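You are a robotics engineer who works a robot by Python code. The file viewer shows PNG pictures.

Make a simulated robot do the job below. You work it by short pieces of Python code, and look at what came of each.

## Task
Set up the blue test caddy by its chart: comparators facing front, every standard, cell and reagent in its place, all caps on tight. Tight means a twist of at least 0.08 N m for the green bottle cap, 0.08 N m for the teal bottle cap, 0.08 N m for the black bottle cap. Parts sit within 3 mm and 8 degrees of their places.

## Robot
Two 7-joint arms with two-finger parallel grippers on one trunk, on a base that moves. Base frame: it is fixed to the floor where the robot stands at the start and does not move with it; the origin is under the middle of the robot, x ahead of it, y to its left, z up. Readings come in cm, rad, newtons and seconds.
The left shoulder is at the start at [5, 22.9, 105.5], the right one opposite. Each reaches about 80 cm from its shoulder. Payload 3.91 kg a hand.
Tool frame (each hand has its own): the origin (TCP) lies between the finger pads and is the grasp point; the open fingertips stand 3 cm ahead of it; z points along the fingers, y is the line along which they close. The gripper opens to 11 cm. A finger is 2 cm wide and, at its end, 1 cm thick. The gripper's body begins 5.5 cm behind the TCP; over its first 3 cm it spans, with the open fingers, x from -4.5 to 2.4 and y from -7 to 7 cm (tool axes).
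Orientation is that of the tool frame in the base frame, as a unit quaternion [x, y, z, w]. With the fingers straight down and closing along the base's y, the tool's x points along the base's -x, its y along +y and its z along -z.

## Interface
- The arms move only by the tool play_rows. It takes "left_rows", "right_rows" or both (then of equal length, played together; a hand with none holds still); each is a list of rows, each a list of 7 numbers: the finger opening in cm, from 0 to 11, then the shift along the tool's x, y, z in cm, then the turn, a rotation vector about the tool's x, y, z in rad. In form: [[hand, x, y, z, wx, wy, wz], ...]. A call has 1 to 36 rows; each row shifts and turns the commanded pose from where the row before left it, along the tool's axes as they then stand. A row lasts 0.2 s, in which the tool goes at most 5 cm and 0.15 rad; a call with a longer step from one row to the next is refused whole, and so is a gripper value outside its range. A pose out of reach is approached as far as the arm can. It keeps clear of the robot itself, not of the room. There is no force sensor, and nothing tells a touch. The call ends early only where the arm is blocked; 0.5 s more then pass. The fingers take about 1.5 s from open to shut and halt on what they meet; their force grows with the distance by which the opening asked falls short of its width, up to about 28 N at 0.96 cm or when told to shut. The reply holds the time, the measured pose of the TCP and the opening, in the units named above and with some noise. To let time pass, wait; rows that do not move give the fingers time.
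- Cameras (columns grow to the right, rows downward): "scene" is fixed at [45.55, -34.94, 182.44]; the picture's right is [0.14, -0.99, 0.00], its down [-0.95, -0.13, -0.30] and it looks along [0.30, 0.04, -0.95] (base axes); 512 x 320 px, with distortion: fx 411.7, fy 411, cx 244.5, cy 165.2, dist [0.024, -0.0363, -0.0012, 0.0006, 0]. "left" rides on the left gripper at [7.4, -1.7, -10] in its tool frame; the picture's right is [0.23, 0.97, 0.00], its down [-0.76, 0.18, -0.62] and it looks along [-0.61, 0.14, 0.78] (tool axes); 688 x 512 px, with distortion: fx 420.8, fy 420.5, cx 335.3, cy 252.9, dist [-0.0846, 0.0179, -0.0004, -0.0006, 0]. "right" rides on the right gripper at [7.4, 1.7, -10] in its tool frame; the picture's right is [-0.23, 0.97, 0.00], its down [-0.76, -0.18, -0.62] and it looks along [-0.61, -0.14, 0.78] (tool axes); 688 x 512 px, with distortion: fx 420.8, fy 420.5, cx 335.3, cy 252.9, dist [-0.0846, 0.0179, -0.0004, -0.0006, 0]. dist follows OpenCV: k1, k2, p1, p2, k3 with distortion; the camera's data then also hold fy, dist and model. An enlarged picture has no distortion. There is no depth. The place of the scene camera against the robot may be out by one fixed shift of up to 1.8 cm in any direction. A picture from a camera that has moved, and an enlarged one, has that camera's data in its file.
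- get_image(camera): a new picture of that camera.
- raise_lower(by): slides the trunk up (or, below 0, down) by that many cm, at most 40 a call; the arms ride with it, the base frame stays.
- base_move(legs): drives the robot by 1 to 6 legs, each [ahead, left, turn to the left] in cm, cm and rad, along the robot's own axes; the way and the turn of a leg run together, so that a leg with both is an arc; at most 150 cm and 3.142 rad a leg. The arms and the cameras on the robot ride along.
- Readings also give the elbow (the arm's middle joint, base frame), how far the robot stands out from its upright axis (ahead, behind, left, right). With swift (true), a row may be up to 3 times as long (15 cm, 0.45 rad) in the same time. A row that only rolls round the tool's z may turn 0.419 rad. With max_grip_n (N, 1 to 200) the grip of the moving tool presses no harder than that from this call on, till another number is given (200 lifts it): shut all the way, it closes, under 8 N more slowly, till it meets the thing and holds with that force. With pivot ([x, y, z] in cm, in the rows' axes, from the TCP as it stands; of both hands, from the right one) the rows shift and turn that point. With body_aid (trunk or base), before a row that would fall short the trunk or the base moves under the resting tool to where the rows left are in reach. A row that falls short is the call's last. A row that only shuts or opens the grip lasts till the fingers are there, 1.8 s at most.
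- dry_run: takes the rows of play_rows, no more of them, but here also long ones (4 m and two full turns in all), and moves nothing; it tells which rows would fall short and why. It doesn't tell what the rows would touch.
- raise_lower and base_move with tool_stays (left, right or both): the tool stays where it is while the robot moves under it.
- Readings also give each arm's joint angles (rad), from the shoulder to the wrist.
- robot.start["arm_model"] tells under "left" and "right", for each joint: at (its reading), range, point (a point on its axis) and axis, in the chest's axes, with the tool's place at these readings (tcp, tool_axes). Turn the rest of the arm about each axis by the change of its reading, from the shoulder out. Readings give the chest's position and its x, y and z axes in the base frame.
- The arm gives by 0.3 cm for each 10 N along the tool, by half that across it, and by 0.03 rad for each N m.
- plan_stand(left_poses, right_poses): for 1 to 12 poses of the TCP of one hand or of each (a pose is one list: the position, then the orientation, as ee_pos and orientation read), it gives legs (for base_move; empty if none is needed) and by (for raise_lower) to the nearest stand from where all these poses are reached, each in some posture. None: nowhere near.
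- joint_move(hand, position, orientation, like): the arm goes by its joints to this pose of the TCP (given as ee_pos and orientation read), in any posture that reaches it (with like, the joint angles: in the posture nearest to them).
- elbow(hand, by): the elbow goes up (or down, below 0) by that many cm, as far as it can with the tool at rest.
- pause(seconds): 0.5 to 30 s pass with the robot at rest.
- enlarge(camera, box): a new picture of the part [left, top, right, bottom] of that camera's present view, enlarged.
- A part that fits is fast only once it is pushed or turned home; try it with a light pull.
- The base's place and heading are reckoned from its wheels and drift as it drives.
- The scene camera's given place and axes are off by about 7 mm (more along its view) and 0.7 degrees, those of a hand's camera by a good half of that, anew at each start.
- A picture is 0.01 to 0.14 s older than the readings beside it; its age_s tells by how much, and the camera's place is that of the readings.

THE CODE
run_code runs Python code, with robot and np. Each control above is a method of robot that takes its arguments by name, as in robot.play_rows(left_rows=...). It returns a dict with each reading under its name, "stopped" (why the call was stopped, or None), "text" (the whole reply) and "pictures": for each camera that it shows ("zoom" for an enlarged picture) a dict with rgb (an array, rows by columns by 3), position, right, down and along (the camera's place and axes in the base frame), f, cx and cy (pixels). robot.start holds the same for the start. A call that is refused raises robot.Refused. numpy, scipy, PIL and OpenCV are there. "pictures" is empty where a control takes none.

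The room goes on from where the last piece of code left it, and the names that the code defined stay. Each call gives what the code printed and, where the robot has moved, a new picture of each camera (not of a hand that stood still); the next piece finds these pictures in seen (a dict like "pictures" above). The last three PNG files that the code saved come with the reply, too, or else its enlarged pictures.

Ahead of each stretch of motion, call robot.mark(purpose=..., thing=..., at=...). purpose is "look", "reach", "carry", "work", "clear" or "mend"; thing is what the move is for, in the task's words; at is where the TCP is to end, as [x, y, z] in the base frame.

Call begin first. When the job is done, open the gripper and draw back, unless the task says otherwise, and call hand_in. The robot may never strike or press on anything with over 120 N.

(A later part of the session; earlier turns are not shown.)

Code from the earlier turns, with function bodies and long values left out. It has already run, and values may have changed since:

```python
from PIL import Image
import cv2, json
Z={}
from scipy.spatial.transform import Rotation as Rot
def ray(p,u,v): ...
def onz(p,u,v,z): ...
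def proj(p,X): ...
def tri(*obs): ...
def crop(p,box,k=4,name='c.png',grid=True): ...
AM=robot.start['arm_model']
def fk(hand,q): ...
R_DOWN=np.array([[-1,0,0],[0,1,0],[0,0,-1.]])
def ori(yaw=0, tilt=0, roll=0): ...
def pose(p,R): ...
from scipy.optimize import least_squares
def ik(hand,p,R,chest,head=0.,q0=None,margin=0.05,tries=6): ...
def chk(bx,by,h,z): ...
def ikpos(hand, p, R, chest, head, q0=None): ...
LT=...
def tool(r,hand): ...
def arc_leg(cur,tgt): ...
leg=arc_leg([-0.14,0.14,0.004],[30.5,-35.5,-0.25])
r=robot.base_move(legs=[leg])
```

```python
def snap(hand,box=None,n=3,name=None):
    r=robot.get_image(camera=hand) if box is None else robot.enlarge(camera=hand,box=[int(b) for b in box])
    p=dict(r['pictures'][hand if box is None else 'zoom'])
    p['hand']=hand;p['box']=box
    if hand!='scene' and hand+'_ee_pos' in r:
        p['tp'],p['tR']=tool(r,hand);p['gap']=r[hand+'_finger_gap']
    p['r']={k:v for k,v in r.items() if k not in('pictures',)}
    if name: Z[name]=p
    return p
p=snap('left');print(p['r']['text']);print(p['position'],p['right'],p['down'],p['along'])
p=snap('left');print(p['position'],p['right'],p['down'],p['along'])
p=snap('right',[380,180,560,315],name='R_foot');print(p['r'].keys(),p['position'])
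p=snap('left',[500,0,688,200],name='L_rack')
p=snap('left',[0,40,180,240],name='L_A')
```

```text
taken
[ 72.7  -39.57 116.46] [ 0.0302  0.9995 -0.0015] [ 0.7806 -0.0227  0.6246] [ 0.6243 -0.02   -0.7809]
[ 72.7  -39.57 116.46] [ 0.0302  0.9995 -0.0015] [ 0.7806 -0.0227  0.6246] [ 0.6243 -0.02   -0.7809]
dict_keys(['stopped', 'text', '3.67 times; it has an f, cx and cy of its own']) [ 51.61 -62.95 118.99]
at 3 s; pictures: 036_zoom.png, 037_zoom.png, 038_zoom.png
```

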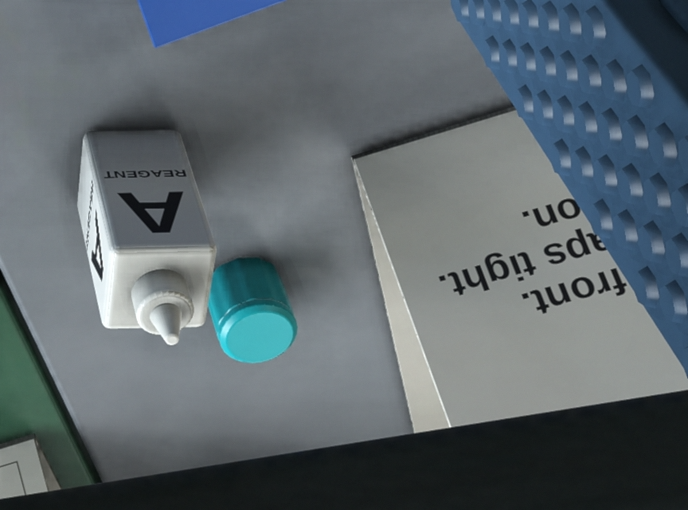

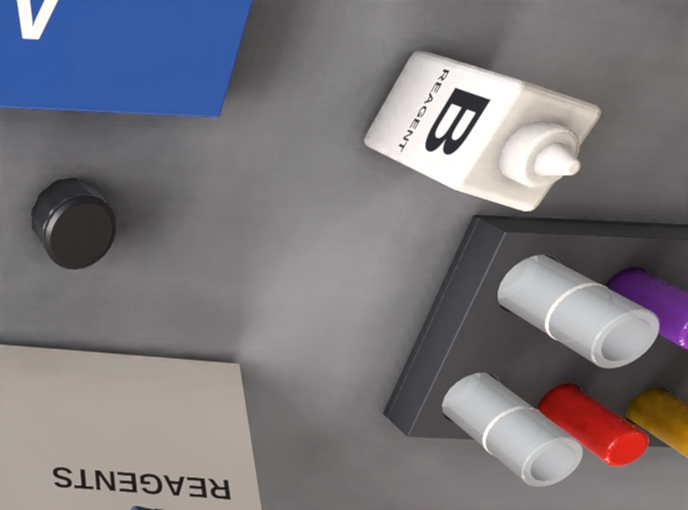

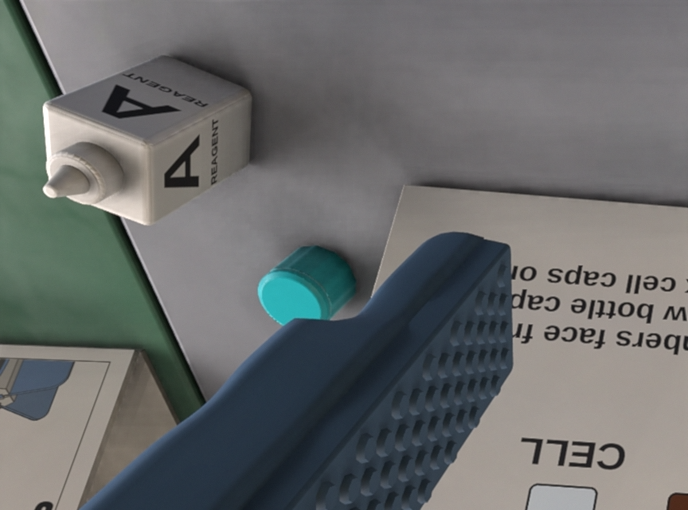

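```python
for i in range(3):
    r=robot.pause(seconds=0.5)
    p=snap('left')
    print(r['clock'],r['left_ee_pos'],r['left_orientation'],r['left_finger_gap'],r['robot x, y, heading'],r['chest position'],p['position'],p['right'],p['along'])
r=robot.dry_run(left_rows=[[11,0,0,1,0,0,0]]);print(r)
```

```text
4.0 [80.3, -39.96, 106.28] [0.129, 0.992, 0.0, 0.001] 11.02 [30.09, -35.78, -0.257] [30.28, -35.62, 105.51] [ 72.75 -39.62 116.45] [ 0.0303  0.9995 -0.0015] [ 0.6242 -0.0201 -0.781 ]
4.5 [80.3, -39.96, 106.28] [0.129, 0.992, 0.0, 0.001] 11.02 [30.09, -35.78, -0.257] [30.28, -35.62, 105.51] [ 72.75 -39.62 116.45] [ 0.0302  0.9995 -0.0015] [ 0.6241 -0.02   -0.781 ]
5.0 [80.3, -39.96, 106.29] [0.129, 0.992, 0.0, 0.001] 11.02 [30.09, -35.78, -0.257] [30.28, -35.62, 105.51] [ 72.75 -39.62 116.45] [ 0.0302  0.9995 -0.0015] [ 0.6242 -0.02   -0.781 ]
{'stopped': None, 'text': 'every row is in reach', 'every row is in reach': '', 'pictures': {}}
at 5 s; pictures: scene
```

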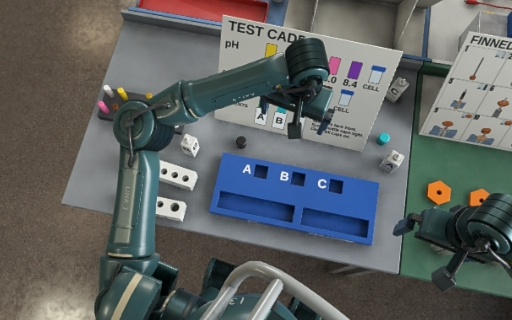

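```python
from scipy.interpolate import PchipInterpolator
from scipy.spatial.transform import Slerp
def camR(p): 
    M=np.stack([p['right'],p['down'],p['along']],1);u,_,vt=np.linalg.svd(M);return u@vt
ST={}   # last readings
EXT={'left':[],'right':[]}
def note_state(r):
    ST.update({k:v for k,v in r.items() if k not in('pictures',)})
    for h in('left','right'):
        if h in r['pictures'] and h+'_ee_pos' in r:
            p=r['pictures'][h];tp,tR=tool(r,h)
            EXT[h].append((tR.T@(p['position']-tp),Rot.from_matrix(tR.T@camR(p)).as_quat()))
note_state(robot.start)
r=robot.pause(seconds=0.5) if False else None
def ext(h):
    return np.mean([e[0] for e in EXT[h]],0),Rot.from_quat([e[1] for e in EXT[h]]).mean().as_matrix()
def tool_from_cam(p,h):
    t,Rm=ext(h);R=camR(p)@Rm.T;return p['position']-R@t,R
def cur(h):
    return tool_from_cam(robot.get_image(camera=h)['pictures'][h],h)
def ypr(R,near=0):
    M=R@R_DOWN.T;y,t,ro=Rot.from_matrix(M).as_euler('ZYX',degrees=True)
    y=y+360*round((near-y)/360);return np.array([y,-t,ro])
YAW={'left':-15.,'right':-15.};GRIP={'left':11.,'right':11.}
def make_rows(h,wps,start=None,v=4.6,w=0.14,ease=True,vend=None):
    # wps: list of (xyz,(yaw,tilt,roll),grip[,speed]) ; smooth monotone path through them
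    p0,R0=start if start is not None else cur(h)
    P=[np.r_[p0,ypr(R0,YAW[h]),GRIP[h]]];V=[]
    for wp in wps:
        a=wp[1];a=[a,0,0] if np.isscalar(a) else list(a)+[0]*(3-len(a))
        P.append(np.r_[wp[0],a,P[-1][6] if len(wp)<3 or wp[2] is None else wp[2]]);V.append(wp[3] if len(wp)>3 else v)
    P=np.array(P,float)
    seg=[max(np.linalg.norm(P[i+1,:3]-P[i,:3])/V[i],np.radians(np.linalg.norm(P[i+1,3:6]-P[i,3:6]))/w,0.05) for i in range(len(V))]
    s=np.r_[0,np.cumsum(seg)]
    f=PchipInterpolator(s,P) if len(P)>2 else (lambda x:P[0]+np.outer(np.atleast_1d(x)/s[-1],P[1]-P[0]))
    ss=np.linspace(0,s[-1],600);Q=f(ss)
    vi=np.array(V)[np.clip(np.searchsorted(s,ss[1:])-1,0,len(V)-1)]
    Rs=Rot.from_matrix([ori(*q[3:6]) for q in Q])
    dt=np.maximum(np.maximum(np.linalg.norm(np.diff(Q[:,:3],axis=0),axis=1)/vi,(Rs[:-1].inv()*Rs[1:]).magnitude()/w),1e-5)
    tt=np.r_[0,np.cumsum(dt)];T=tt[-1]
    n=max(1,int(np.ceil(T+(1.0 if ease and T>1.5 else 0))))
    wt=np.ones(n)
    if ease and n>2: wt[0]=.5;wt[-1]=.5
    tk=np.r_[0,np.cumsum(wt)]/wt.sum()*T
    Qk=f(np.interp(tk,tt,ss));rows=[];p,R=p0,R0
    for q in Qk[1:]:
        Rn=ori(*q[3:6]);rows.append([float(np.clip(q[6],0,11))]+list(map(float,R.T@(q[:3]-p)))+list(map(float,Rot.from_matrix(R.T@Rn).as_rotvec())));p,R=q[:3],Rn
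    return rows,P[-1],Qk
def dry(h,rows):
    return robot.dry_run(**{h+'_rows':rows[:36]})['text']
def play(h,rows,end=None,**kw):
    for i in range(0,len(rows),36):
        r=robot.play_rows(**{h+'_rows':rows[i:i+36]},**kw);note_state(r)
        if r['stopped']: print('STOPPED',r['stopped']);break
    GRIP[h]=rows[-1][0]
    p,R=cur(h);YAW[h]=ypr(R,YAW[h] if end is None else end[3])[0]
    print(h,'t',r['clock'],'pos',p.round(2),'ee',r[h+'_ee_pos'],'ypr',ypr(R,YAW[h]).round(2),'gap',r[h+'_finger_gap'],'q',r[h+'_joint angles'],'chest',r['chest position'])
    if 'short' in r['text']: print(r['text'])
    return r
def go(h,wps,check=True,kw={},**k):
    rows,end,Q=make_rows(h,wps,**k)
    if check:
        t=dry(h,rows)
        if 'every row is in reach' not in t: print('DRY:',t);return None
    return play(h,rows,end,**kw)
print(cur('left'),ext('left'))
rows,end,Q=make_rows('left',[([64,-39,101],12,9)]);print(np.round(rows,2));print(dry('left',rows))
```

```text
(array([ 80.267479  , -39.99298066, 106.41818088]), array([[-9.66665887e-01,  2.56023806e-01,  2.97893124e-03],
       [ 2.56020670e-01,  9.66670298e-01, -1.39693784e-03],
       [-3.23729369e-03, -5.87704185e-04, -9.99994587e-01]])) (array([  7.32990532,  -1.57      , -10.05467991]), array([[ 2.26705293e-01, -7.62491056e-01, -6.05980280e-01],
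       [ 9.73963389e-01,  1.77587852e-01,  1.40917962e-01],
       [ 1.66050556e-04, -6.22149455e-01,  7.82898479e-01]]))
[[10.75  2.   -0.4   0.67 -0.    0.   -0.06]
 [10.25  4.04 -0.57  1.34 -0.    0.   -0.12]
 [ 9.75  4.08 -0.09  1.35 -0.    0.   -0.12]
 [ 9.25  4.06  0.39  1.35 -0.    0.   -0.12]
 [ 9.    1.99  0.43  0.68 -0.    0.   -0.06]]
every row is in reach
at 5 s; pictures: scene
```

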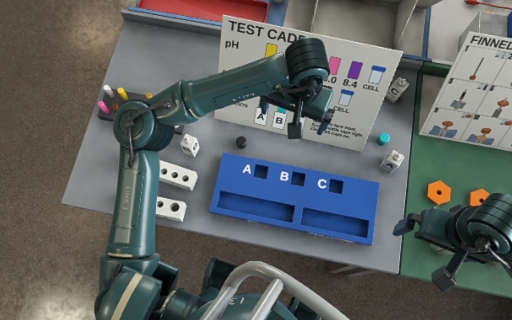

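```python
def full(hand,name,box=None,nx=3,ny=2):
    # native picture plus sharp tiles of the free part of the view
    out=[snap(hand)]
    b=box or [0,0,688,340]
    xs=np.linspace(b[0],b[2],nx+1);ys=np.linspace(b[1],b[3],ny+1)
    for j in range(ny):
        for i in range(nx):
            out.append(snap(hand,[max(0,xs[i]-4),max(0,ys[j]-3),min(688,xs[i+1]+4),min(512,ys[j+1]+3)]))
    V[name]=out;return out
V={}
full('left','L1');full('right','R1')
robot.mark(purpose='reach',thing='chlorine comparator',at=[64,-37,101])
r=go('left',[([64,-37,101],12,9.5)])
full('left','L2');
```

```text
left t 6.3 pos [ 64.02 -36.82 101.1 ] ee [63.99, -36.91, 100.97] ypr [12.14  0.3  -0.13] gap 9.49 q [1.976, 0.548, -1.491, 2.056, -1.133, 1.66, -1.127] chest [30.27, -35.64, 105.43]
at 6 s; pictures: scene, left, 073_zoom.png, 074_zoom.png, 075_zoom.png
```

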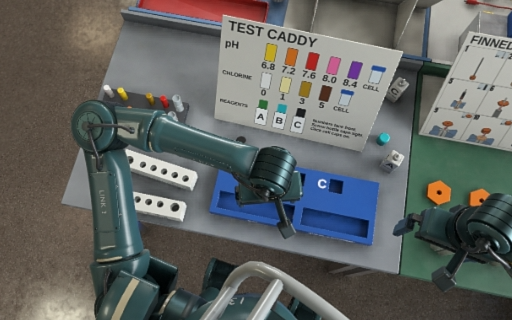

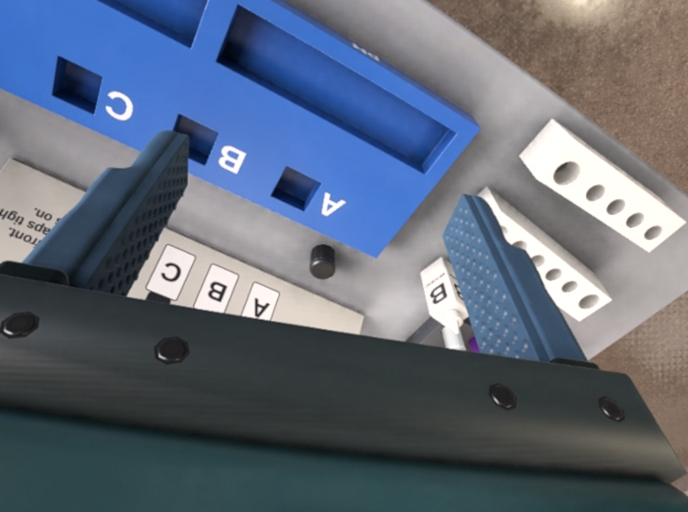

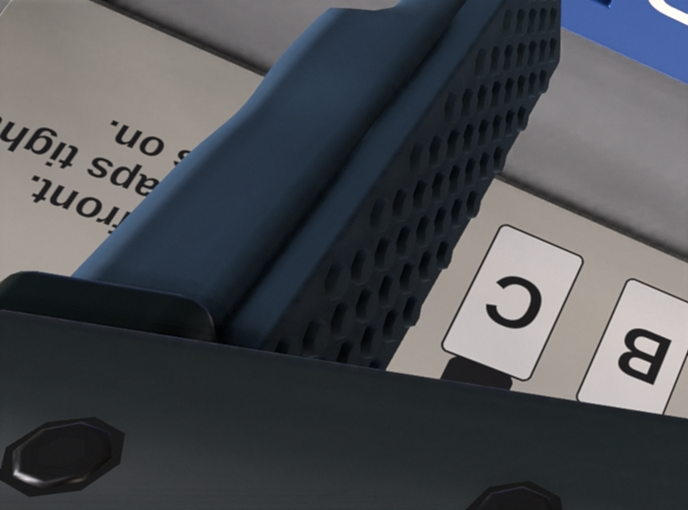

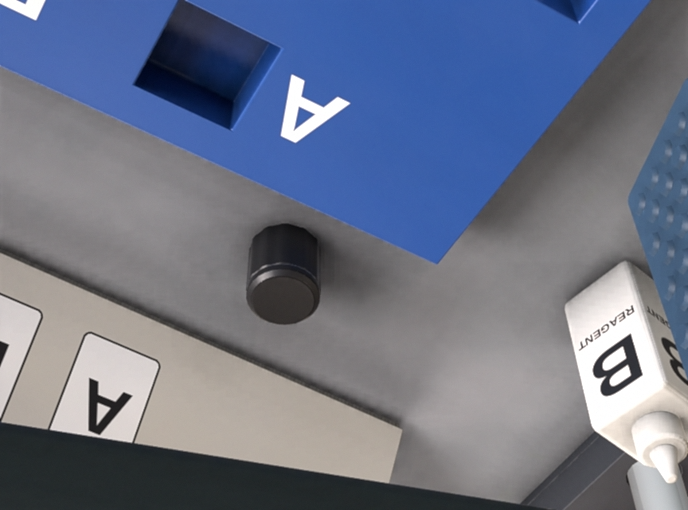

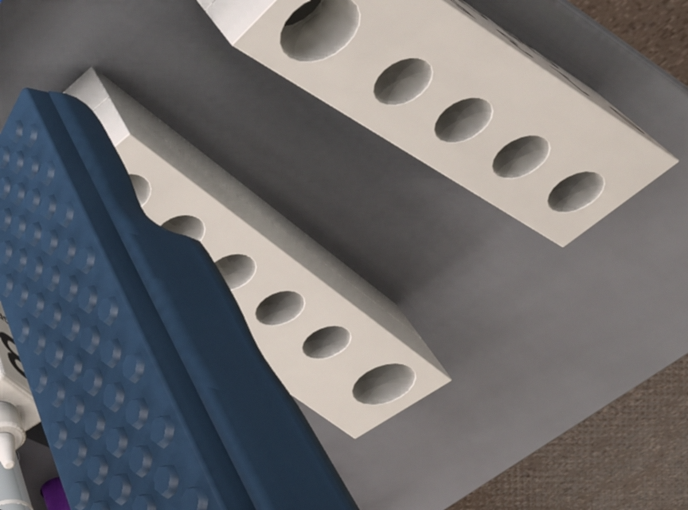

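```python
def mosaic(views,f=1260.,xr=(-.88,.92),yr=(-.66,.30)):
    W=int((xr[1]-xr[0])*f);H=int((yr[1]-yr[0])*f);cx=-xr[0]*f;cy=-yr[0]*f
    x,y=np.meshgrid((np.arange(W)-cx)/f,(np.arange(H)-cy)/f);x=x.astype('f4');y=y.astype('f4')
    p=views[0];k1,k2,p1,p2,_=p['dist'];r2=x*x+y*y;g=1+k1*r2+k2*r2*r2
    u=(x*g+2*p1*x*y+p2*(r2+2*x*x))*p['f']+p['cx'];v=(y*g+p1*(r2+2*y*y)+2*p2*x*y)*p['fy']+p['cy']
    im=cv2.remap(p['rgb'],u.astype('f4'),v.astype('f4'),cv2.INTER_CUBIC)
    for t in views[1:]:
        u=x*t['f']+t['cx'];v=y*t['f']+t['cy'];h,w=t['rgb'].shape[:2]
        m=(u>2)&(u<w-3)&(v>2)&(v<h-3)
        im[m]=cv2.remap(t['rgb'],u.astype('f4'),v.astype('f4'),cv2.INTER_LINEAR)[m]
    return dict(rgb=im,f=f,cx=cx,cy=cy,position=p['position'],right=p['right'],down=p['down'],along=p['along'],hand=p['hand'])
M={k:mosaic(v) for k,v in V.items()}
def show(p,name='m.png',box=None,k=None,pts=None,col=(255,0,0)):
    im=p['rgb'];H,W=im.shape[:2];b=[0,0,W,H] if box is None else [int(max(0,box[0])),int(max(0,box[1])),int(min(W,box[2])),int(min(H,box[3]))]
    if k is None: k=min(1100/(b[2]-b[0]),800/(b[3]-b[1]))
    o=cv2.resize(im[b[1]:b[3],b[0]:b[2]],None,fx=k,fy=k,interpolation=cv2.INTER_AREA if k<1 else cv2.INTER_CUBIC).copy()
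    if pts is not None:
        for P,c in (pts if isinstance(pts,list) else [(pts,col)]):
            for u,v in np.atleast_2d(P):
                X,Y=(u-b[0]+.5)*k-.5,(v-b[1]+.5)*k-.5
                if abs(X)<5000 and abs(Y)<5000: cv2.circle(o,(int(round(X*16)),int(round(Y*16))),14,c,-1,cv2.LINE_AA,4)
    Image.fromarray(o).save(name);return b,k
print(show(M['L2']))
p=V['L2'][0]
for uv in [(566,172),(595,193),(654,232),(589,301),(569,286)]: print(onz(p,*uv,78.55).round(2))
```

```text
([0, 0, 2268, 1209], 0.48500881834215165)
[ 63.85 -14.41  78.55]
[ 64.24 -10.35  78.55]
[64.77 -1.28 78.55]
[7.483e+01 1.000e-02 7.855e+01]
[74.09 -3.91 78.55]
at 6 s; pictures: m.png
```

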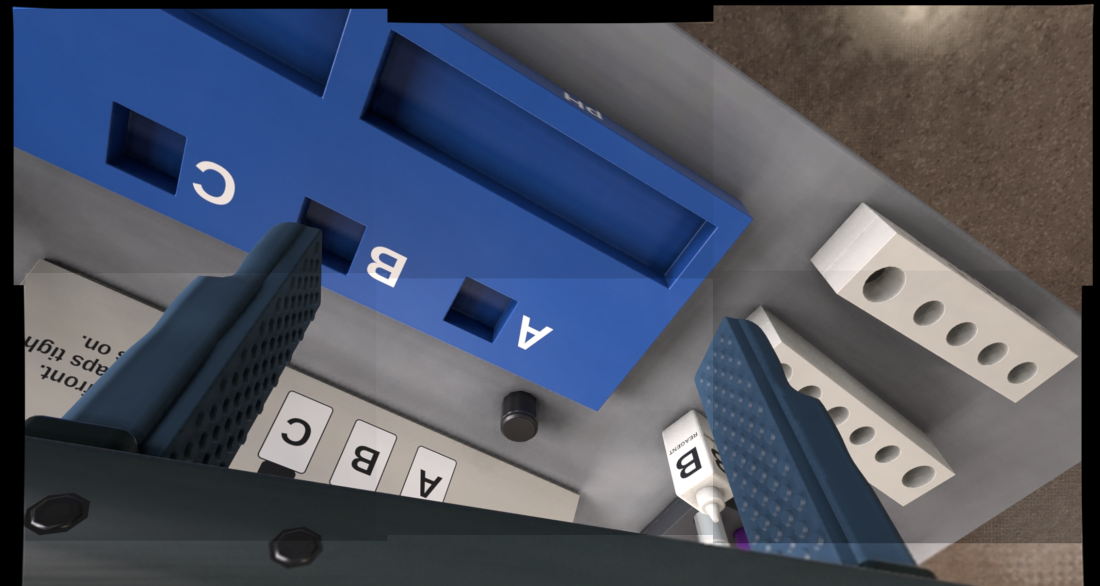

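```python
robot.mark(purpose='reach',thing='chlorine comparator',at=[63.8,-13,88])
r=go('left',[([63.8,-13,88],86,6.8)])
def view(hand,name,disp=True,**k):
    full(hand,name,**k);M[name]=mosaic(V[name]);M[name]['gap']=ST[hand+'_finger_gap']
    if disp: show(M[name],name+'.png')
    return M[name]
if r: view('left','L3')
```

```text
left t 9.2 pos [ 64.   -12.89  87.86] ee [63.78, -12.97, 87.82] ypr [85.96  0.25  0.63] gap 6.8 q [1.824, 1.543, -1.768, 2.496, -1.515, 1.607, -0.426] chest [30.33, -35.63, 105.65]
at 9 s; pictures: scene, left, L3.png
```

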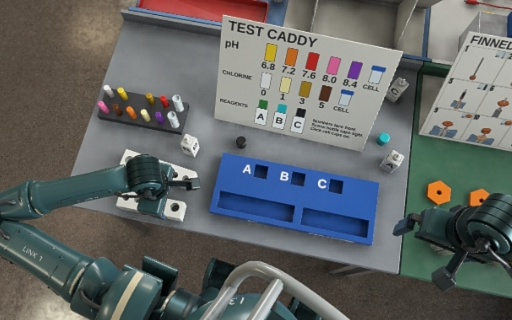

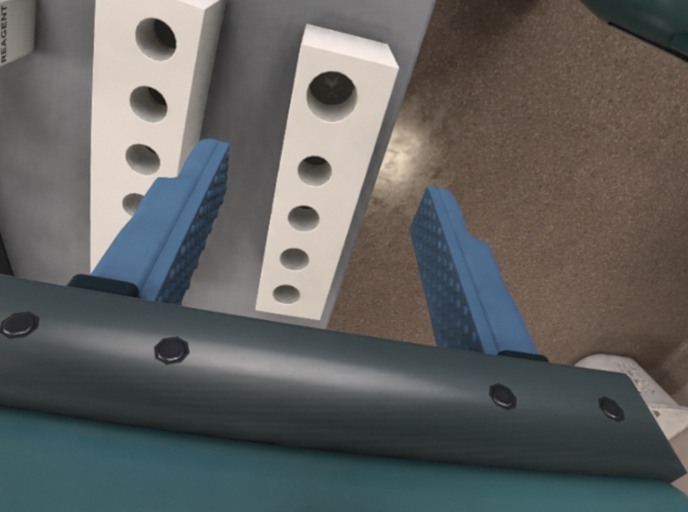

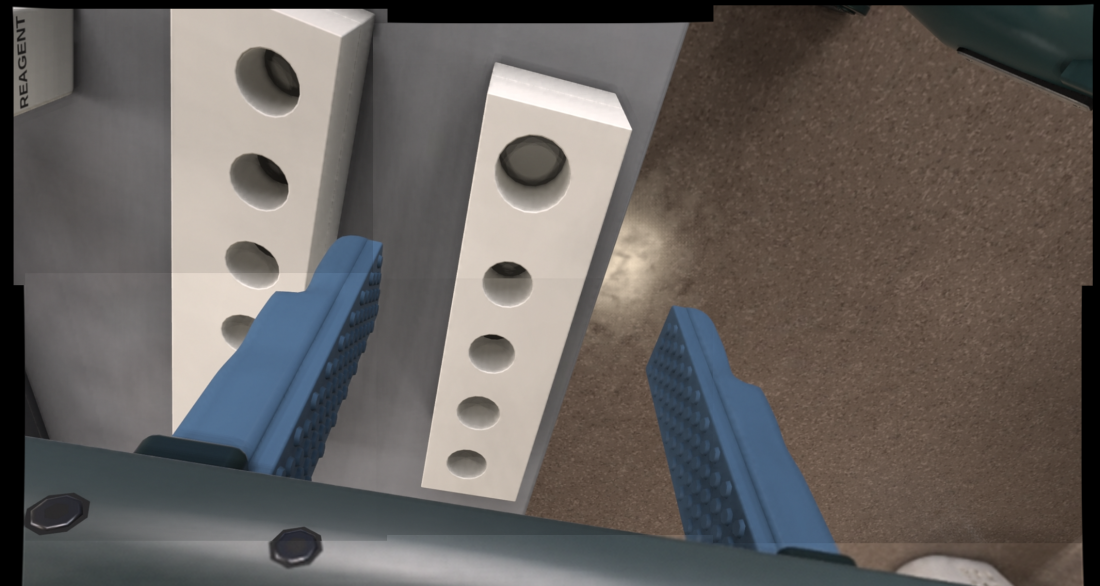

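```python
from scipy.ndimage import gaussian_filter, map_coordinates
DELTA={'left':np.zeros(6),'right':np.zeros(6),'scene':np.zeros(6)}  # true camera in reported-camera axes: shift cm, rotvec
def campose(p,d=None):
    d=DELTA[p.get('hand','scene')] if d is None else d
    R=camR(p);return np.array(p['position'])+R@d[:3],R@Rot.from_rotvec(d[3:]).as_matrix()
def pj(p,X,d=None):
    o,R=campose(p,d);c=(np.atleast_2d(X)-o)@R
    return np.stack([p['f']*c[:,0]/c[:,2]+p['cx'],p['f']*c[:,1]/c[:,2]+p['cy']],1)
def rayc(p,u,v):
    o,R=campose(p);d=R@np.array([(u-p['cx'])/p['f'],(v-p['cy'])/p['f'],1]);return o,d/np.linalg.norm(d)
def oz(p,u,v,z):
    o,d=rayc(p,u,v);return o+d*(z-o[2])/d[2]
def tric(*obs):
    A=np.zeros((3,3));b=np.zeros(3);rs=[]
    for p,u,v in obs:
        o,d=rayc(p,u,v);Mx=np.eye(3)-np.outer(d,d);A+=Mx;b+=Mx@o;rs.append((o,Mx))
    X=np.linalg.solve(A,b);return X.round(3),[round(float(np.linalg.norm(Mx@(X-o))),3) for o,Mx in rs]
def line(a,b,n=None,m=.06):
    a=np.array(a,float);b=np.array(b,float);n=n or 16;t=np.linspace(m,1-m,n)[:,None]
    return a+(b-a)*t,np.tile((b-a)/np.linalg.norm(b-a),(n,1))
def circ(c,r,n=24,a0=0,a1=2*np.pi):
    t=np.linspace(a0,a1,n,endpoint=False);return np.array(c)+r*np.c_[np.cos(t),np.sin(t),0*t],np.c_[-np.sin(t),np.cos(t),0*t]
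def rect(x0,x1,y0,y1,z,nx=16,ny=6):
    return [line([x0,y0,z],[x1,y0,z],nx),line([x0,y1,z],[x1,y1,z],nx),line([x0,y0,z],[x0,y1,z],ny,.12),line([x1,y0,z],[x1,y1,z],ny,.12)]
def place(parts,x,y,z,ang,tilt=(0,0)):
    P=np.vstack([a for a,b in parts]);T=np.vstack([b for a,b in parts])
    R=Rot.from_euler('z',ang,degrees=True).as_matrix()@Rot.from_rotvec(np.radians([tilt[0],tilt[1],0])).as_matrix()
    return P@R.T+[x,y,z],T@R.T
def smooth(p):
    if 'sm' not in p: p['sm']=gaussian_filter(p['rgb'].astype('f4'),(1.,1.,0))
    return p['sm']
def find_edges(p,P,T,rad,thr=2.0,d=None):
    a=pj(p,P,d);b=pj(p,P+.01*T,d);t=b-a;t/=np.linalg.norm(t,axis=1)[:,None];n=np.c_[-t[:,1],t[:,0]]
    s=np.arange(-rad-1,rad+1.01,.5);im=smooth(p);H,W=im.shape[:2]
    prof=0
    for o in(-1.5,0,1.5):
        q=a[:,None]+n[:,None]*s[None,:,None]+t[:,None]*o
        prof=prof+np.stack([map_coordinates(im[...,c],[q[...,1],q[...,0]],order=1,mode='nearest') for c in range(3)],-1)/3
    g=np.linalg.norm(prof[:,2:]-prof[:,:-2],axis=2);s2=s[1:-1]
    i=np.argmax(g*np.exp(-.5*(s2/(rad*.9))**2),1);i=np.clip(i,1,len(s2)-2);k=np.arange(len(P))
    for _ in range(2):
        i=np.clip(i+np.where(g[k,i+1]>g[k,i],1,np.where(g[k,i-1]>g[k,i],-1,0)),1,len(s2)-2)
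    g0,g1,g2=g[k,i-1],g[k,i],g[k,i+1];off=s2[i]+.25*np.clip((g0-g2)/np.minimum(g0-2*g1+g2,-1e-6),-2,2)
    ok=(g1>thr)&(np.abs(off)<rad-.3)&(a[:,0]>rad+3)&(a[:,0]<W-rad-3)&(a[:,1]>rad+3)&(a[:,1]<H-rad-3)&(prof.sum(2).min(1)>3)
    if 'mask' in p:
        ok&=p['mask'][np.clip(a[:,1].astype(int),0,H-1),np.clip(a[:,0].astype(int),0,W-1)]==0
    return a+n*off[:,None],n,ok
def fit(par,free,items,rads=(14,7,4,3),prior={},verbose=True,cam=()):
    # items: list of (view, modelfunc(par)->(P,T)); cam: hands whose DELTA is free
    par=dict(par);names=list(free)
    x=np.r_[[par[k] for k in names],np.concatenate([DELTA[h] for h in cam]) if cam else []]
    def unpack(x):
        q=dict(par);q.update(zip(names,x[:len(names)]));D=dict(DELTA)
        for j,h in enumerate(cam): D[h]=x[len(names)+6*j:len(names)+6*j+6]
        return q,D
    for rad in rads:
        q,D=unpack(x);E=[find_edges(p,*mf(q),rad,d=D[p.get('hand','scene')]) for p,mf in items]
        def res(x,parts=False):
            q,D=unpack(x);out=[]
            for (p,mf),(e,n,ok) in zip(items,E):
                out.append(((pj(p,mf(q)[0],D[p.get('hand','scene')])-e)*n).sum(1)[ok])
            if parts: return out
            for h in cam: out.append(D[h]/np.array([.3,.3,.4,.007,.007,.007])*(.5 if h=='scene' else 1))
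            out.append(np.array([(q[k]-m)/sg for k,(m,sg) in prior.items()]))
            return np.concatenate(out)
        r=least_squares(res,x,loss='soft_l1' if rad>5 else 'cauchy',f_scale=max(.7,rad/5),x_scale='jac');x=r.x
    q,D=unpack(x)
    if verbose:
        print('  '.join(f'{k}={q[k]:.3f}' for k in names))
        print('n,med px',[(len(o),round(float(np.median(np.abs(o))),2)) for o in res(x,True) if len(o)])
        for h in cam: print(h,D[h][:3].round(3),np.degrees(D[h][3:]).round(3))
    return q,D
# mask of own gripper (in mosaic), from geometry
def gripmask(p,gap):
    h=p['hand'];tp,tR=tool_from_cam(p,h);m=np.zeros(p['rgb'].shape[:2],'u1')
    def hull(pts):
        uv=pj(p,tp+np.array(pts)@tR.T,np.zeros(6));cv2.fillConvexPoly(m,cv2.convexHull(uv.astype('f4')).astype(int),1)
    for s in(1,-1):
        hull([[x,s*(gap/2+y),z] for x in(-1.25,1.25) for y,z in((-.2,3.3),(1.1,3.3),(-.2,-5),(2.2,-5),(1.9,0))])
    hull([[x,y,z] for x in(-4.5,2.5) for y in(-7,7) for z in(-5.4,-7)])
    m[int(p['cy']+.2*p['f']):]=1
    p['mask']=cv2.dilate(m,np.ones((15,15),'u1'))
for k,g in dict(L1=11,R1=11,L2=9.5,L3=6.8).items(): gripmask(M[k],g)
o=M['L3'].copy();o['rgb']=(o['rgb']*(1-.4*o['mask'][...,None])).astype('u1');show(o,'mask.png')
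k=1/0.485
for uv in [(488,92),(631,129),(516,501),(422,487),(533,173),(507,284),(492,353),(478,412),(466,464)]: print(oz(M['L3'],uv[0]*k,uv[1]*k,78.55).round(2))
```

```text
[ 65.75 -16.16  78.55]
[ 61.43 -15.82  78.55]
[62.61  0.9  78.55]
[66.96  0.6  78.55]
[ 64.12 -14.09  78.55]
[ 64.44 -10.16  78.55]
[64.63 -7.18 78.55]
[64.88 -4.2  78.55]
[65.11 -1.15 78.55]
at 9 s; pictures: mask.png
```

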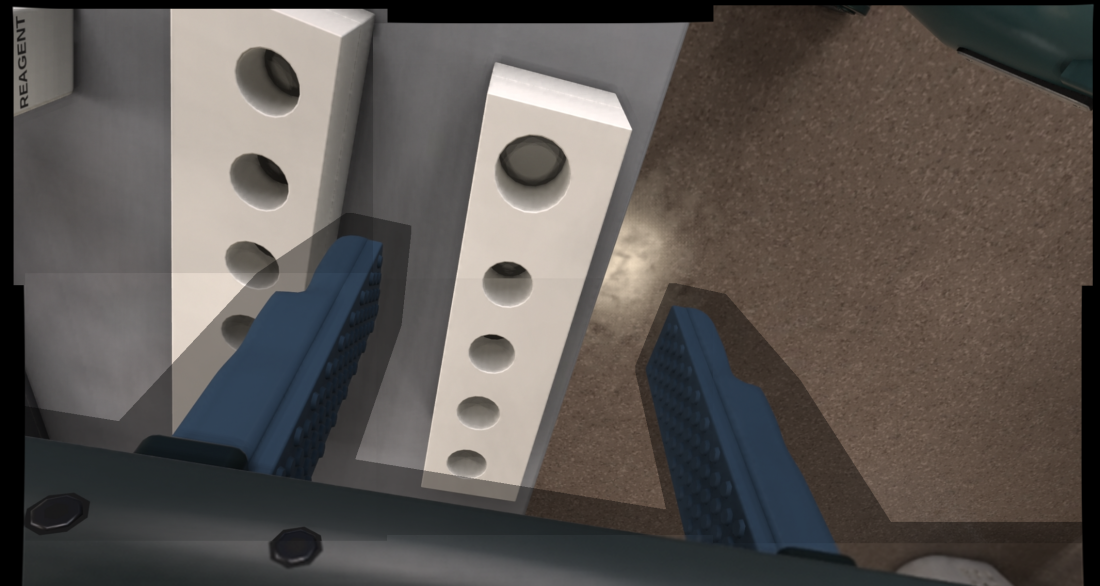

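```python
def comp_holes(q,k):
    n=4 if k=='cl' else 5;L=q['Lc']+(0 if k=='cl' else q['pitch'])
    xc=L/2-q['ec'];return L,[xc-q['dc']-q['pitch']*(n-1-i) for i in range(n)]+[xc]
def comp_model(k,tilt=False):
    def mf(q):
        L,xs=comp_holes(q,k);W=q['Wc']
        parts=rect(-L/2,L/2,-W/2,W/2,0)+[circ([x,q['hy'],0],q['rh']) for x in xs[:-1]]+[circ([xs[-1],q['hy'],0],q['rc'])]
        return place(parts,q[k+'x'],q[k+'y'],q[k+'z'],q[k+'a'],(q.get(k+'t0',0),q.get(k+'t1',0)) if tilt else (0,0))
    return mf
def caddy_model(sel='all'):
    def mf(q):
        parts=rect(-q['Lk']/2,q['Lk']/2,-q['Wk']/2,q['Wk']/2,0,30,14)
        parts+=rect(q['s1']-q['Ls']/2-1.5,q['s1']+q['Ls']/2+1.5,q['sy']-q['Ws']/2,q['sy']+q['Ws']/2,0,20,8)
        parts+=rect(q['s2']-q['Ls']/2,q['s2']+q['Ls']/2,q['sy']-q['Ws']/2,q['sy']+q['Ws']/2,0,20,8)
        for i in(-1,0,1):
            c=q['px']+i*q['pp'];h=q['Wp']/2;parts+=rect(c-h,c+h,q['py']-h,q['py']+h,0,7,7)
        return place(parts,q['kx'],q['ky'],q['kz'],q['ka'])
    return mf
PAR=dict(Lc=16.8,Wc=4.3,ec=2.0,dc=4.,pitch=3.,hy=.42,rh=.86,rc=1.15,clx=64.1,cly=-7.7,clz=78.55,cla=-94,phx=73.75,phy=-7.9,phz=78.55,pha=79.7,
 Lk=42.3,Wk=16.5,s1=-9.5,s2=11.1,Ls=17.2,Ws=4.5,sy=-4.3,px=0,pp=10.1,Wp=3.7,py=5.0,kx=71.45,ky=-44.7,kz=76.7,ka=-93.6)
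def overlay(p,mfs,q,name,box=None,k=None):
    show(p,name,box,k,[(pj(p,mf(q)[0]),(255,0,0)) for mf in mfs])
overlay(M['L2'],[comp_model('cl'),comp_model('ph'),caddy_model()],PAR,'a.png')
overlay(M['R1'],[caddy_model()],PAR,'b.png')
overlay(M['L3'],[comp_model('cl'),comp_model('ph')],PAR,'c.png')
```

```text
at 9 s; pictures: a.png, b.png, c.png
```

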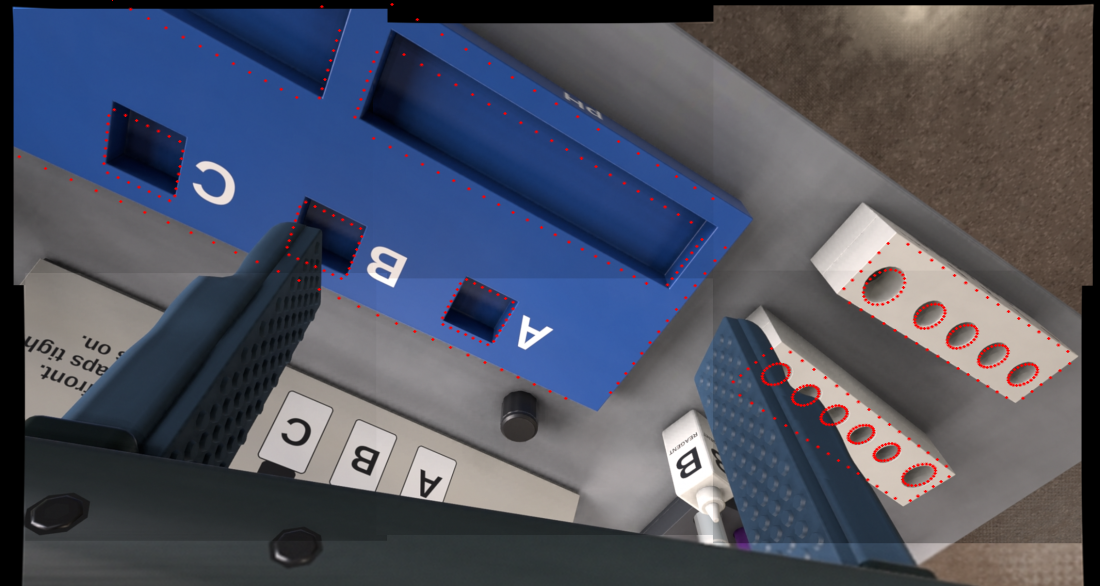

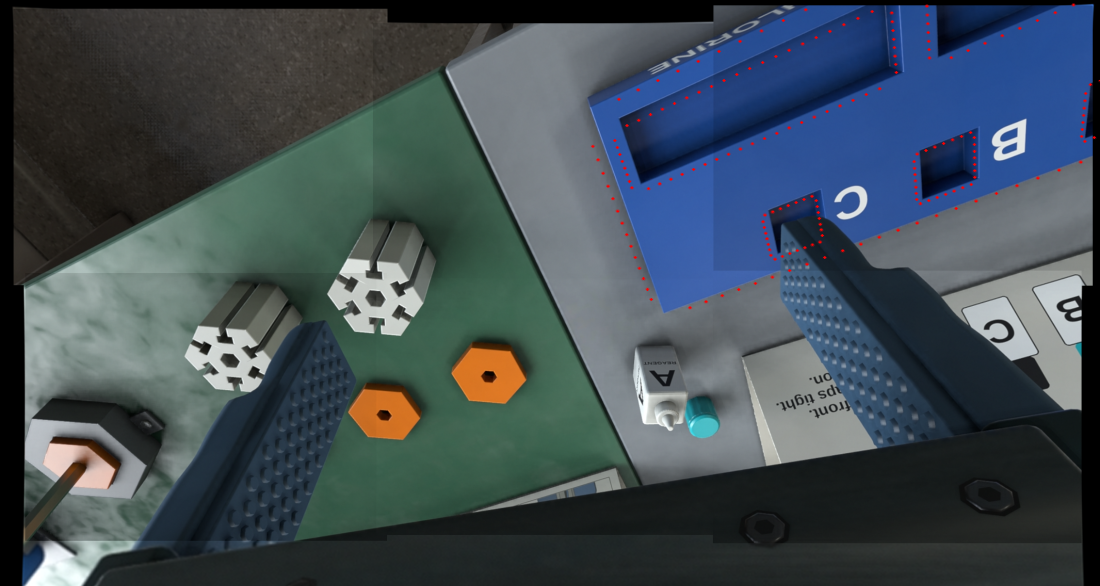

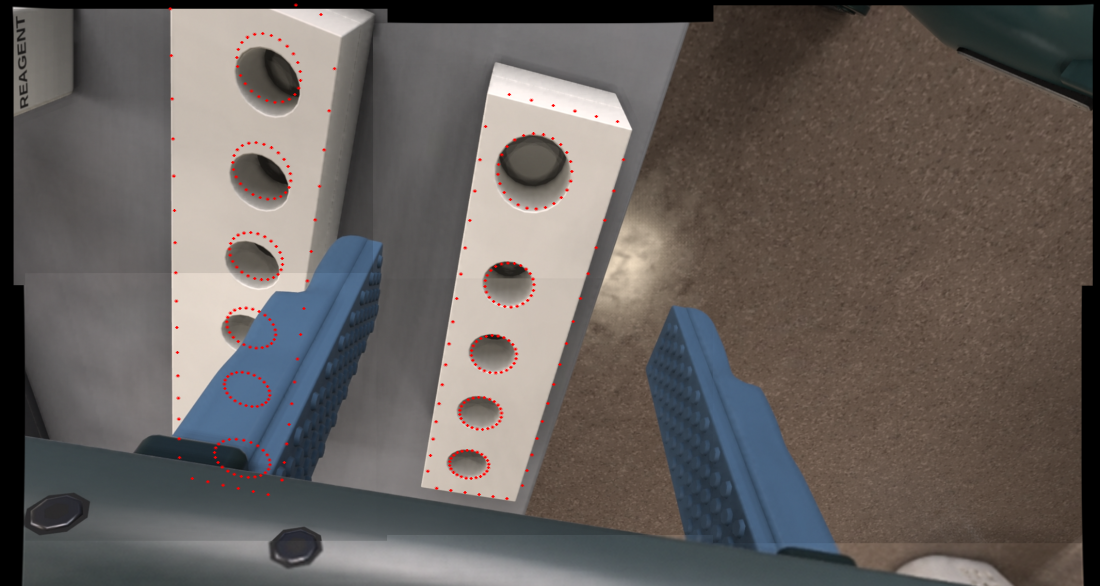

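```python
for k in('comp','caddy','pock','rack','teal','black','C','cells','chart','right'): Z[k]['hand']='scene'
PAR.update(kx=71.1,sy=-4.45,phy=-7.7,phx=73.85,Wk=16.7)
cl,ph,kd=comp_model('cl'),comp_model('ph'),caddy_model()
items=[(M['L2'],cl),(M['L2'],ph),(M['L2'],kd),(M['L3'],cl),(M['L3'],ph),(M['L1'],kd),(M['R1'],kd)]
geo=['Lc','Wc','ec','dc','pitch','hy','rh','rc','Lk','Wk','s1','s2','Ls','Ws','sy','px','pp','Wp','py']
poses=['clx','cly','clz','cla','phx','phy','phz','pha','kx','ky','kz','ka']
q,D=fit(PAR,poses,items,rads=(26,20,14),cam=('left','right'))
DELTA.update(D)
q,D=fit(q,poses+geo,items,rads=(12,8,5,3),cam=('left','right'))
DELTA.update(D)
overlay(M['L2'],[cl,ph,kd],q,'a.png')
overlay(M['R1'],[kd],q,'b.png',[1100,0,2268,750])
overlay(M['L3'],[cl,ph],q,'c.png',[300,0,1500,1100])
```

```text
clx=63.931  cly=-7.706  clz=79.024  cla=-94.266  phx=73.644  phy=-7.668  phz=79.162  pha=78.634  kx=70.895  ky=-44.310  kz=77.388  ka=-94.207
n,med px [(164, 0.53), (21, 0.95), (189, 1.37), (156, 1.72), (81, 0.73), (59, 1.49), (131, 1.3)]
left [ 0.336  0.226 -0.38 ] [-0.198 -0.155 -0.084]
right [-0.712  0.949 -0.623] [ 0.823  0.439 -0.005]
clx=63.935  cly=-7.679  clz=78.475  cla=-94.397  phx=73.633  phy=-7.763  phz=78.468  pha=78.555  kx=70.834  ky=-44.327  kz=76.946  ka=-94.305  Lc=16.710  Wc=4.383  ec=1.942  dc=3.893  pitch=2.999  hy=0.397  rh=0.867  rc=1.165  Lk=41.979  Wk=16.453  s1=-9.499  s2=10.985  Ls=16.983  Ws=4.594  sy=-4.558  px=-0.002  pp=10.005  Wp=3.581  py=4.947
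n,med px [(164, 0.27), (21, 0.21), (189, 0.17), (153, 0.21), (82, 0.41), (59, 0.28), (136, 0.11)]
left [ 0.371 -0.032  0.082] [ 0.094 -0.226  0.028]
right [-0.329 -0.004 -0.538] [ 0.257 -0.035  0.14 ]
at 9 s; pictures: a.png, b.png, c.png
```

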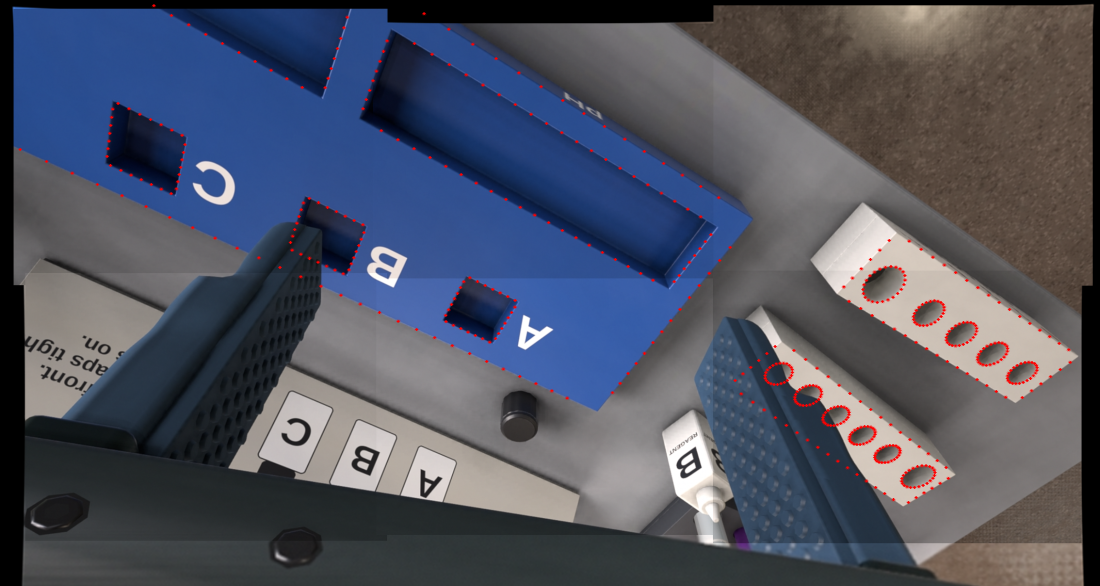

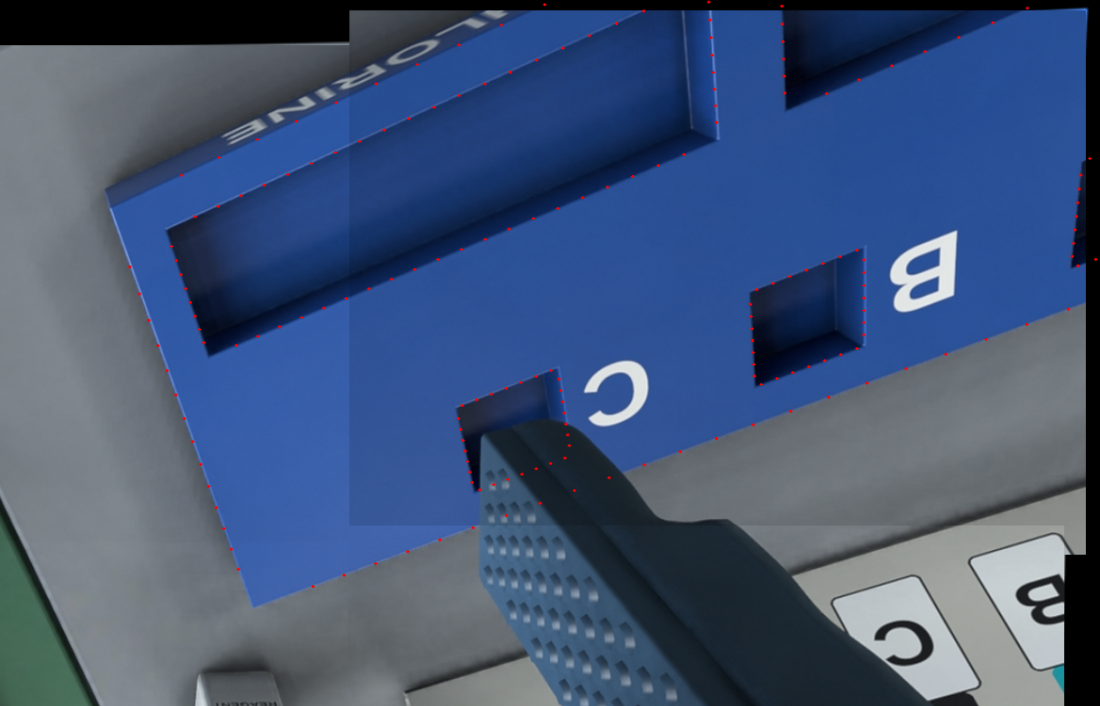

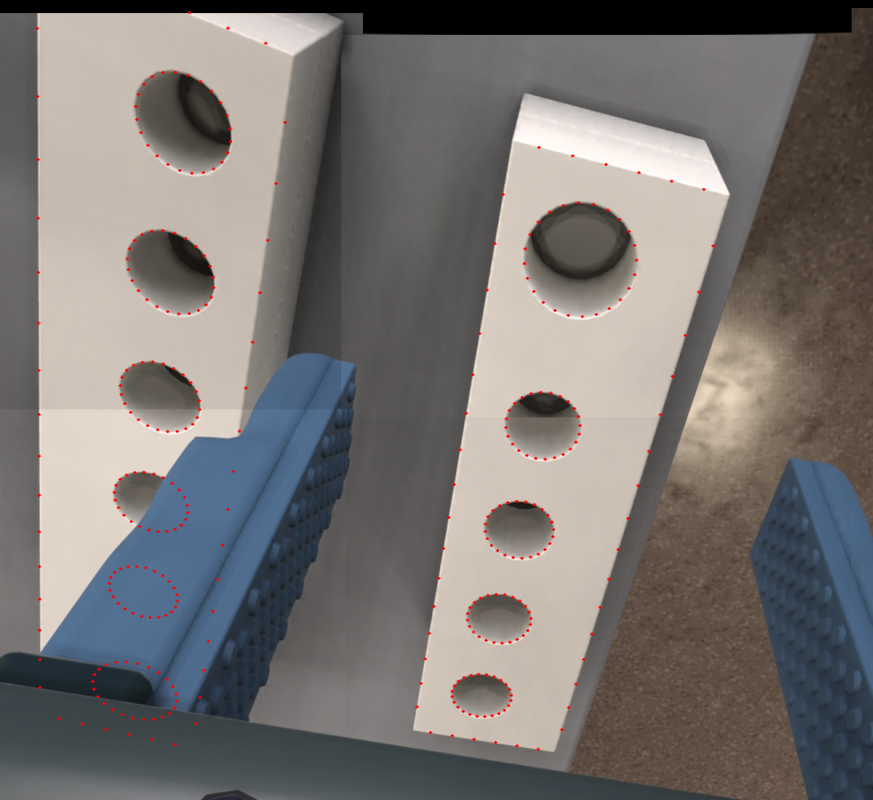

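```python
PAR=q
print([ (e[0].round(2)) for e in EXT['left']])
def toolpts(p,pts,h='left'):
    tp,tR=tool_from_cam(p,h);return tp+np.array(pts)@tR.T
ims=[]
for k,g in(('L2',9.49),('L3',6.8)):
    row=[]
    for s in(-1,1):
        p=M[k];uv=pj(p,toolpts(p,[[1,s*g/2,3],[-1,s*g/2,3],[1,s*g/2,0],[-1,s*g/2,0]]))
        c=uv[:2].mean(0);b=[c[0]-110,c[1]-110,c[0]+110,c[1]+110]
        show(p,'t.png',b,2.4,uv);row.append(np.array(Image.open('t.png'))[:520,:520]);print(k,s,np.array(b).astype(int),uv.round(1).tolist())
    ims.append(np.hstack(row))
Image.fromarray(np.vstack(ims)).save('t.png')
```

```text
[array([  7.33,  -1.57, -10.05])]
L2 -1 [547 447 767 667] [[658.4, 478.1], [657.1, 637.4], [562.8, 613.4], [570.6, 789.7]]
L2 1 [1340  608 1560  828] [[1482.5, 651.8], [1419.2, 785.1], [1551.9, 805.7], [1471.6, 948.3]]
L3 -1 [668 472 888 692] [[784.6, 504.7], [773.1, 659.9], [716.7, 643.3], [709.6, 814.2]]
L3 1 [1236  587 1456  807] [[1374.5, 629.0], [1318.7, 765.7], [1424.4, 780.9], [1354.4, 927.7]]
at 9 s; pictures: t.png
```

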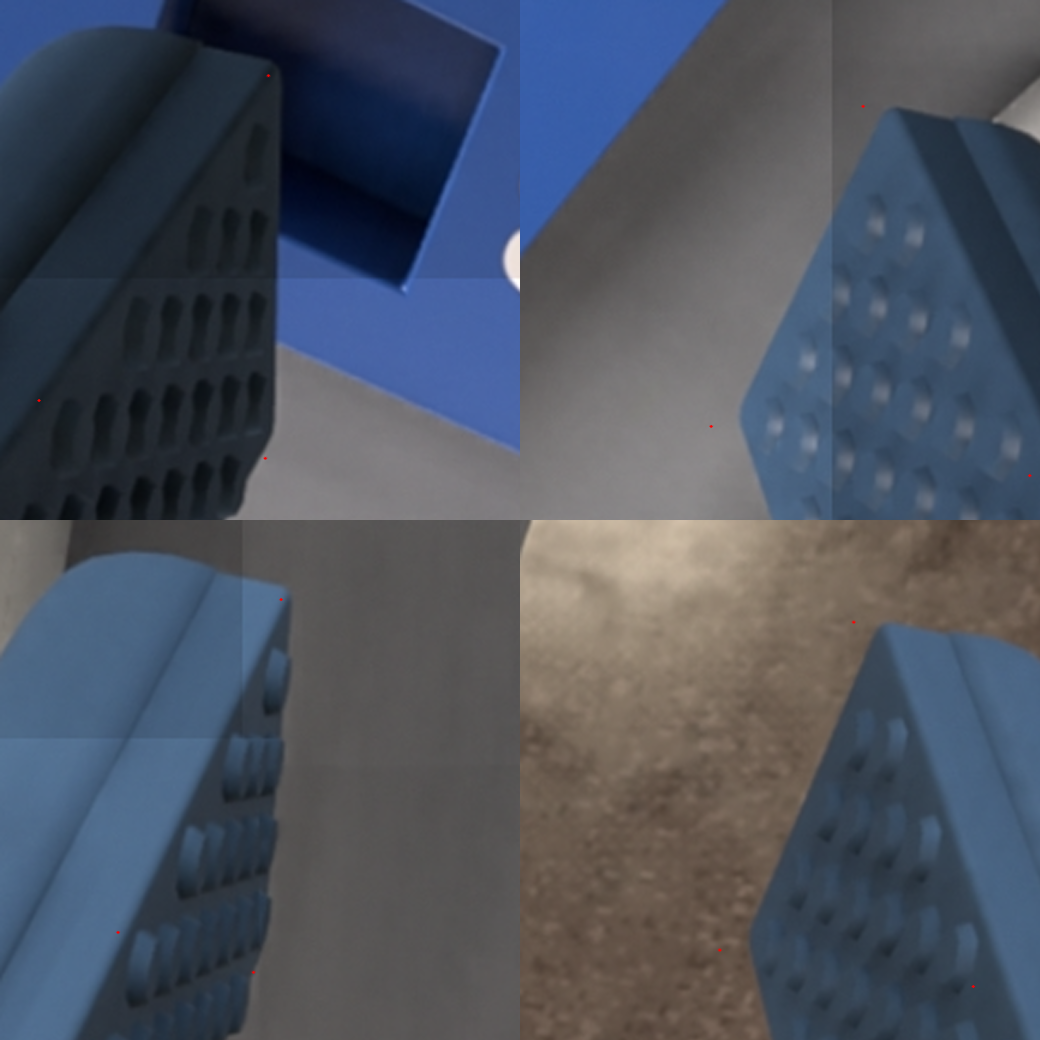

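```python
def addext(h,p,pos,quat):
    tR=Rot.from_quat(quat).as_matrix();EXT[h].append((tR.T@(p['position']-np.array(pos)),Rot.from_matrix(tR.T@camR(p)).as_quat()))
addext('left',M['L1'],[80.3,-39.96,106.29],[0.129,0.992,0,0.001])
addext('left',M['L3'],ST['left_ee_pos'],ST['left_orientation'])
addext('right',M['R1'],[58.11,-66.37,108.97],[0.13,0.992,0,0])
for h in EXT:
    for e in EXT[h]: print(h,e[0].round(3),Rot.from_quat(e[1]).as_euler('xyz',degrees=True).round(2))
print(ST['left_orientation'])
# fingertip corners (panel px -> mosaic)
obs=[('L2',9.49,-1,[547,447],(277,64),(274,432)),('L2',9.49,1,[1340,608],(892-520,106),(740-520,414)),('L3',6.8,-1,[668,472],(290,592-520),None),('L3',6.8,1,[1236,587],(882-520,623-520),(749-520,940-520))]
t0,Rm=ext('left')
def rs(x):
    out=[]
    for k,g,s,o,a,b in obs:
        p=M[k];R=camR(p)@Rm.T;tp=p['position']-R@np.array([x[0],x[1],x[2]])
        for uv,sx in((a,1),(b,-1)):
            if uv is None: continue
            out+=list(pj(p,tp+R@np.array([sx*x[4],s*(g/2+x[3]),3]))[0]-(np.array(o)+(np.array(uv)+.5)/2.4-.5))
    return np.r_[out,(x[2]+10.1)/.05]
r=least_squares(rs,[7.4,-1.7,-10,0,1]);print(r.x.round(3),r.fun.round(1))
```

```text
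left [  7.33   -1.57  -10.055] [-3.847e+01 -1.000e-02  7.690e+01]
left [  7.366  -1.6   -10.175] [-3.853e+01 -7.000e-02  7.691e+01]
left [  7.209  -1.786 -10.117] [-3.835e+01  7.000e-02  7.697e+01]
right [  7.16    1.65  -10.014] [-38.43  -0.12 103.27]
right [  7.113   1.601 -10.01 ] [-3.8580e+01 -4.0000e-02  1.0312e+02]
[-0.682, 0.731, 0.006, -0.001]
[  7.262  -1.653 -10.088   0.057   0.964] [-0.2  2.  -0.4  2.8 -0.5 -1.2  0.9 -0.7 -0.5  0.2  0.  -1.6  0.8 -1.8
  0.2]
at 9 s; pictures: none, as the robot has not moved
```

```python
EXTF={'left':(np.array([7.27,-1.655,-10.1]),ext('left')[1]),'right':ext('right')}
def ext(h): return EXTF[h]
def depth(p,top,uv):
    # z of the point vertically under 'top' that is nearest to the ray through uv
    o,d=rayc(p,*uv);A=np.c_[d,-np.array([0,0,1.])];t,*_=np.linalg.lstsq(A,np.array(top)-o,rcond=None);return round(top[2]+t[1],2),round(float(np.linalg.norm(A@t-(np.array(top)-o))),2)
def loc(q,k,x,y,z=0): return place([(np.array([[x,y,z]]),np.zeros((1,3)))],q[k+'x'],q[k+'y'],q[k+'z'],q[k+'a'])[0][0]
q=PAR;kk=1100/1168
print('slot floor',depth(M['R1'],loc(q,'k',q['s2']-q['Ls']/2,q['sy']+q['Ws']/2),(1100+692/kk,129/kk)))
print('pocket floor',depth(M['R1'],loc(q,'k',-q['Wp']/2,q['py']+q['Wp']/2),(1100+835/kk,334/kk)))
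print('caddy foot',depth(M['R1'],loc(q,'k',q['Lk']/2,-q['Wk']/2),(1100+105/kk,189/kk)))
kk=800/1100
print('comp foot',depth(M['L3'],loc(q,'cl',q['Lc']/2,q['Wc']/2),(300+524/kk,94/kk)),depth(M['L3'],loc(q,'cl',q['Lc']/2,-q['Wc']/2),(300+705/kk,141/kk)))
print('seam',depth(M['L3'],loc(q,'cl',q['Lc']/2,q['Wc']/2),(300+520/kk,112/kk)))
p=snap('left',[290,55,375,135]);p=snap('left',[110,10,200,130])
```

```text
slot floor (np.float64(75.16), 0.01)
pocket floor (np.float64(75.31), 0.12)
caddy foot (np.float64(74.19), 0.07)
comp foot (np.float64(73.83), 0.01) (np.float64(73.85), 0.02)
seam (np.float64(75.83), 0.02)
at 9 s; pictures: 089_zoom.png, 090_zoom.png
```

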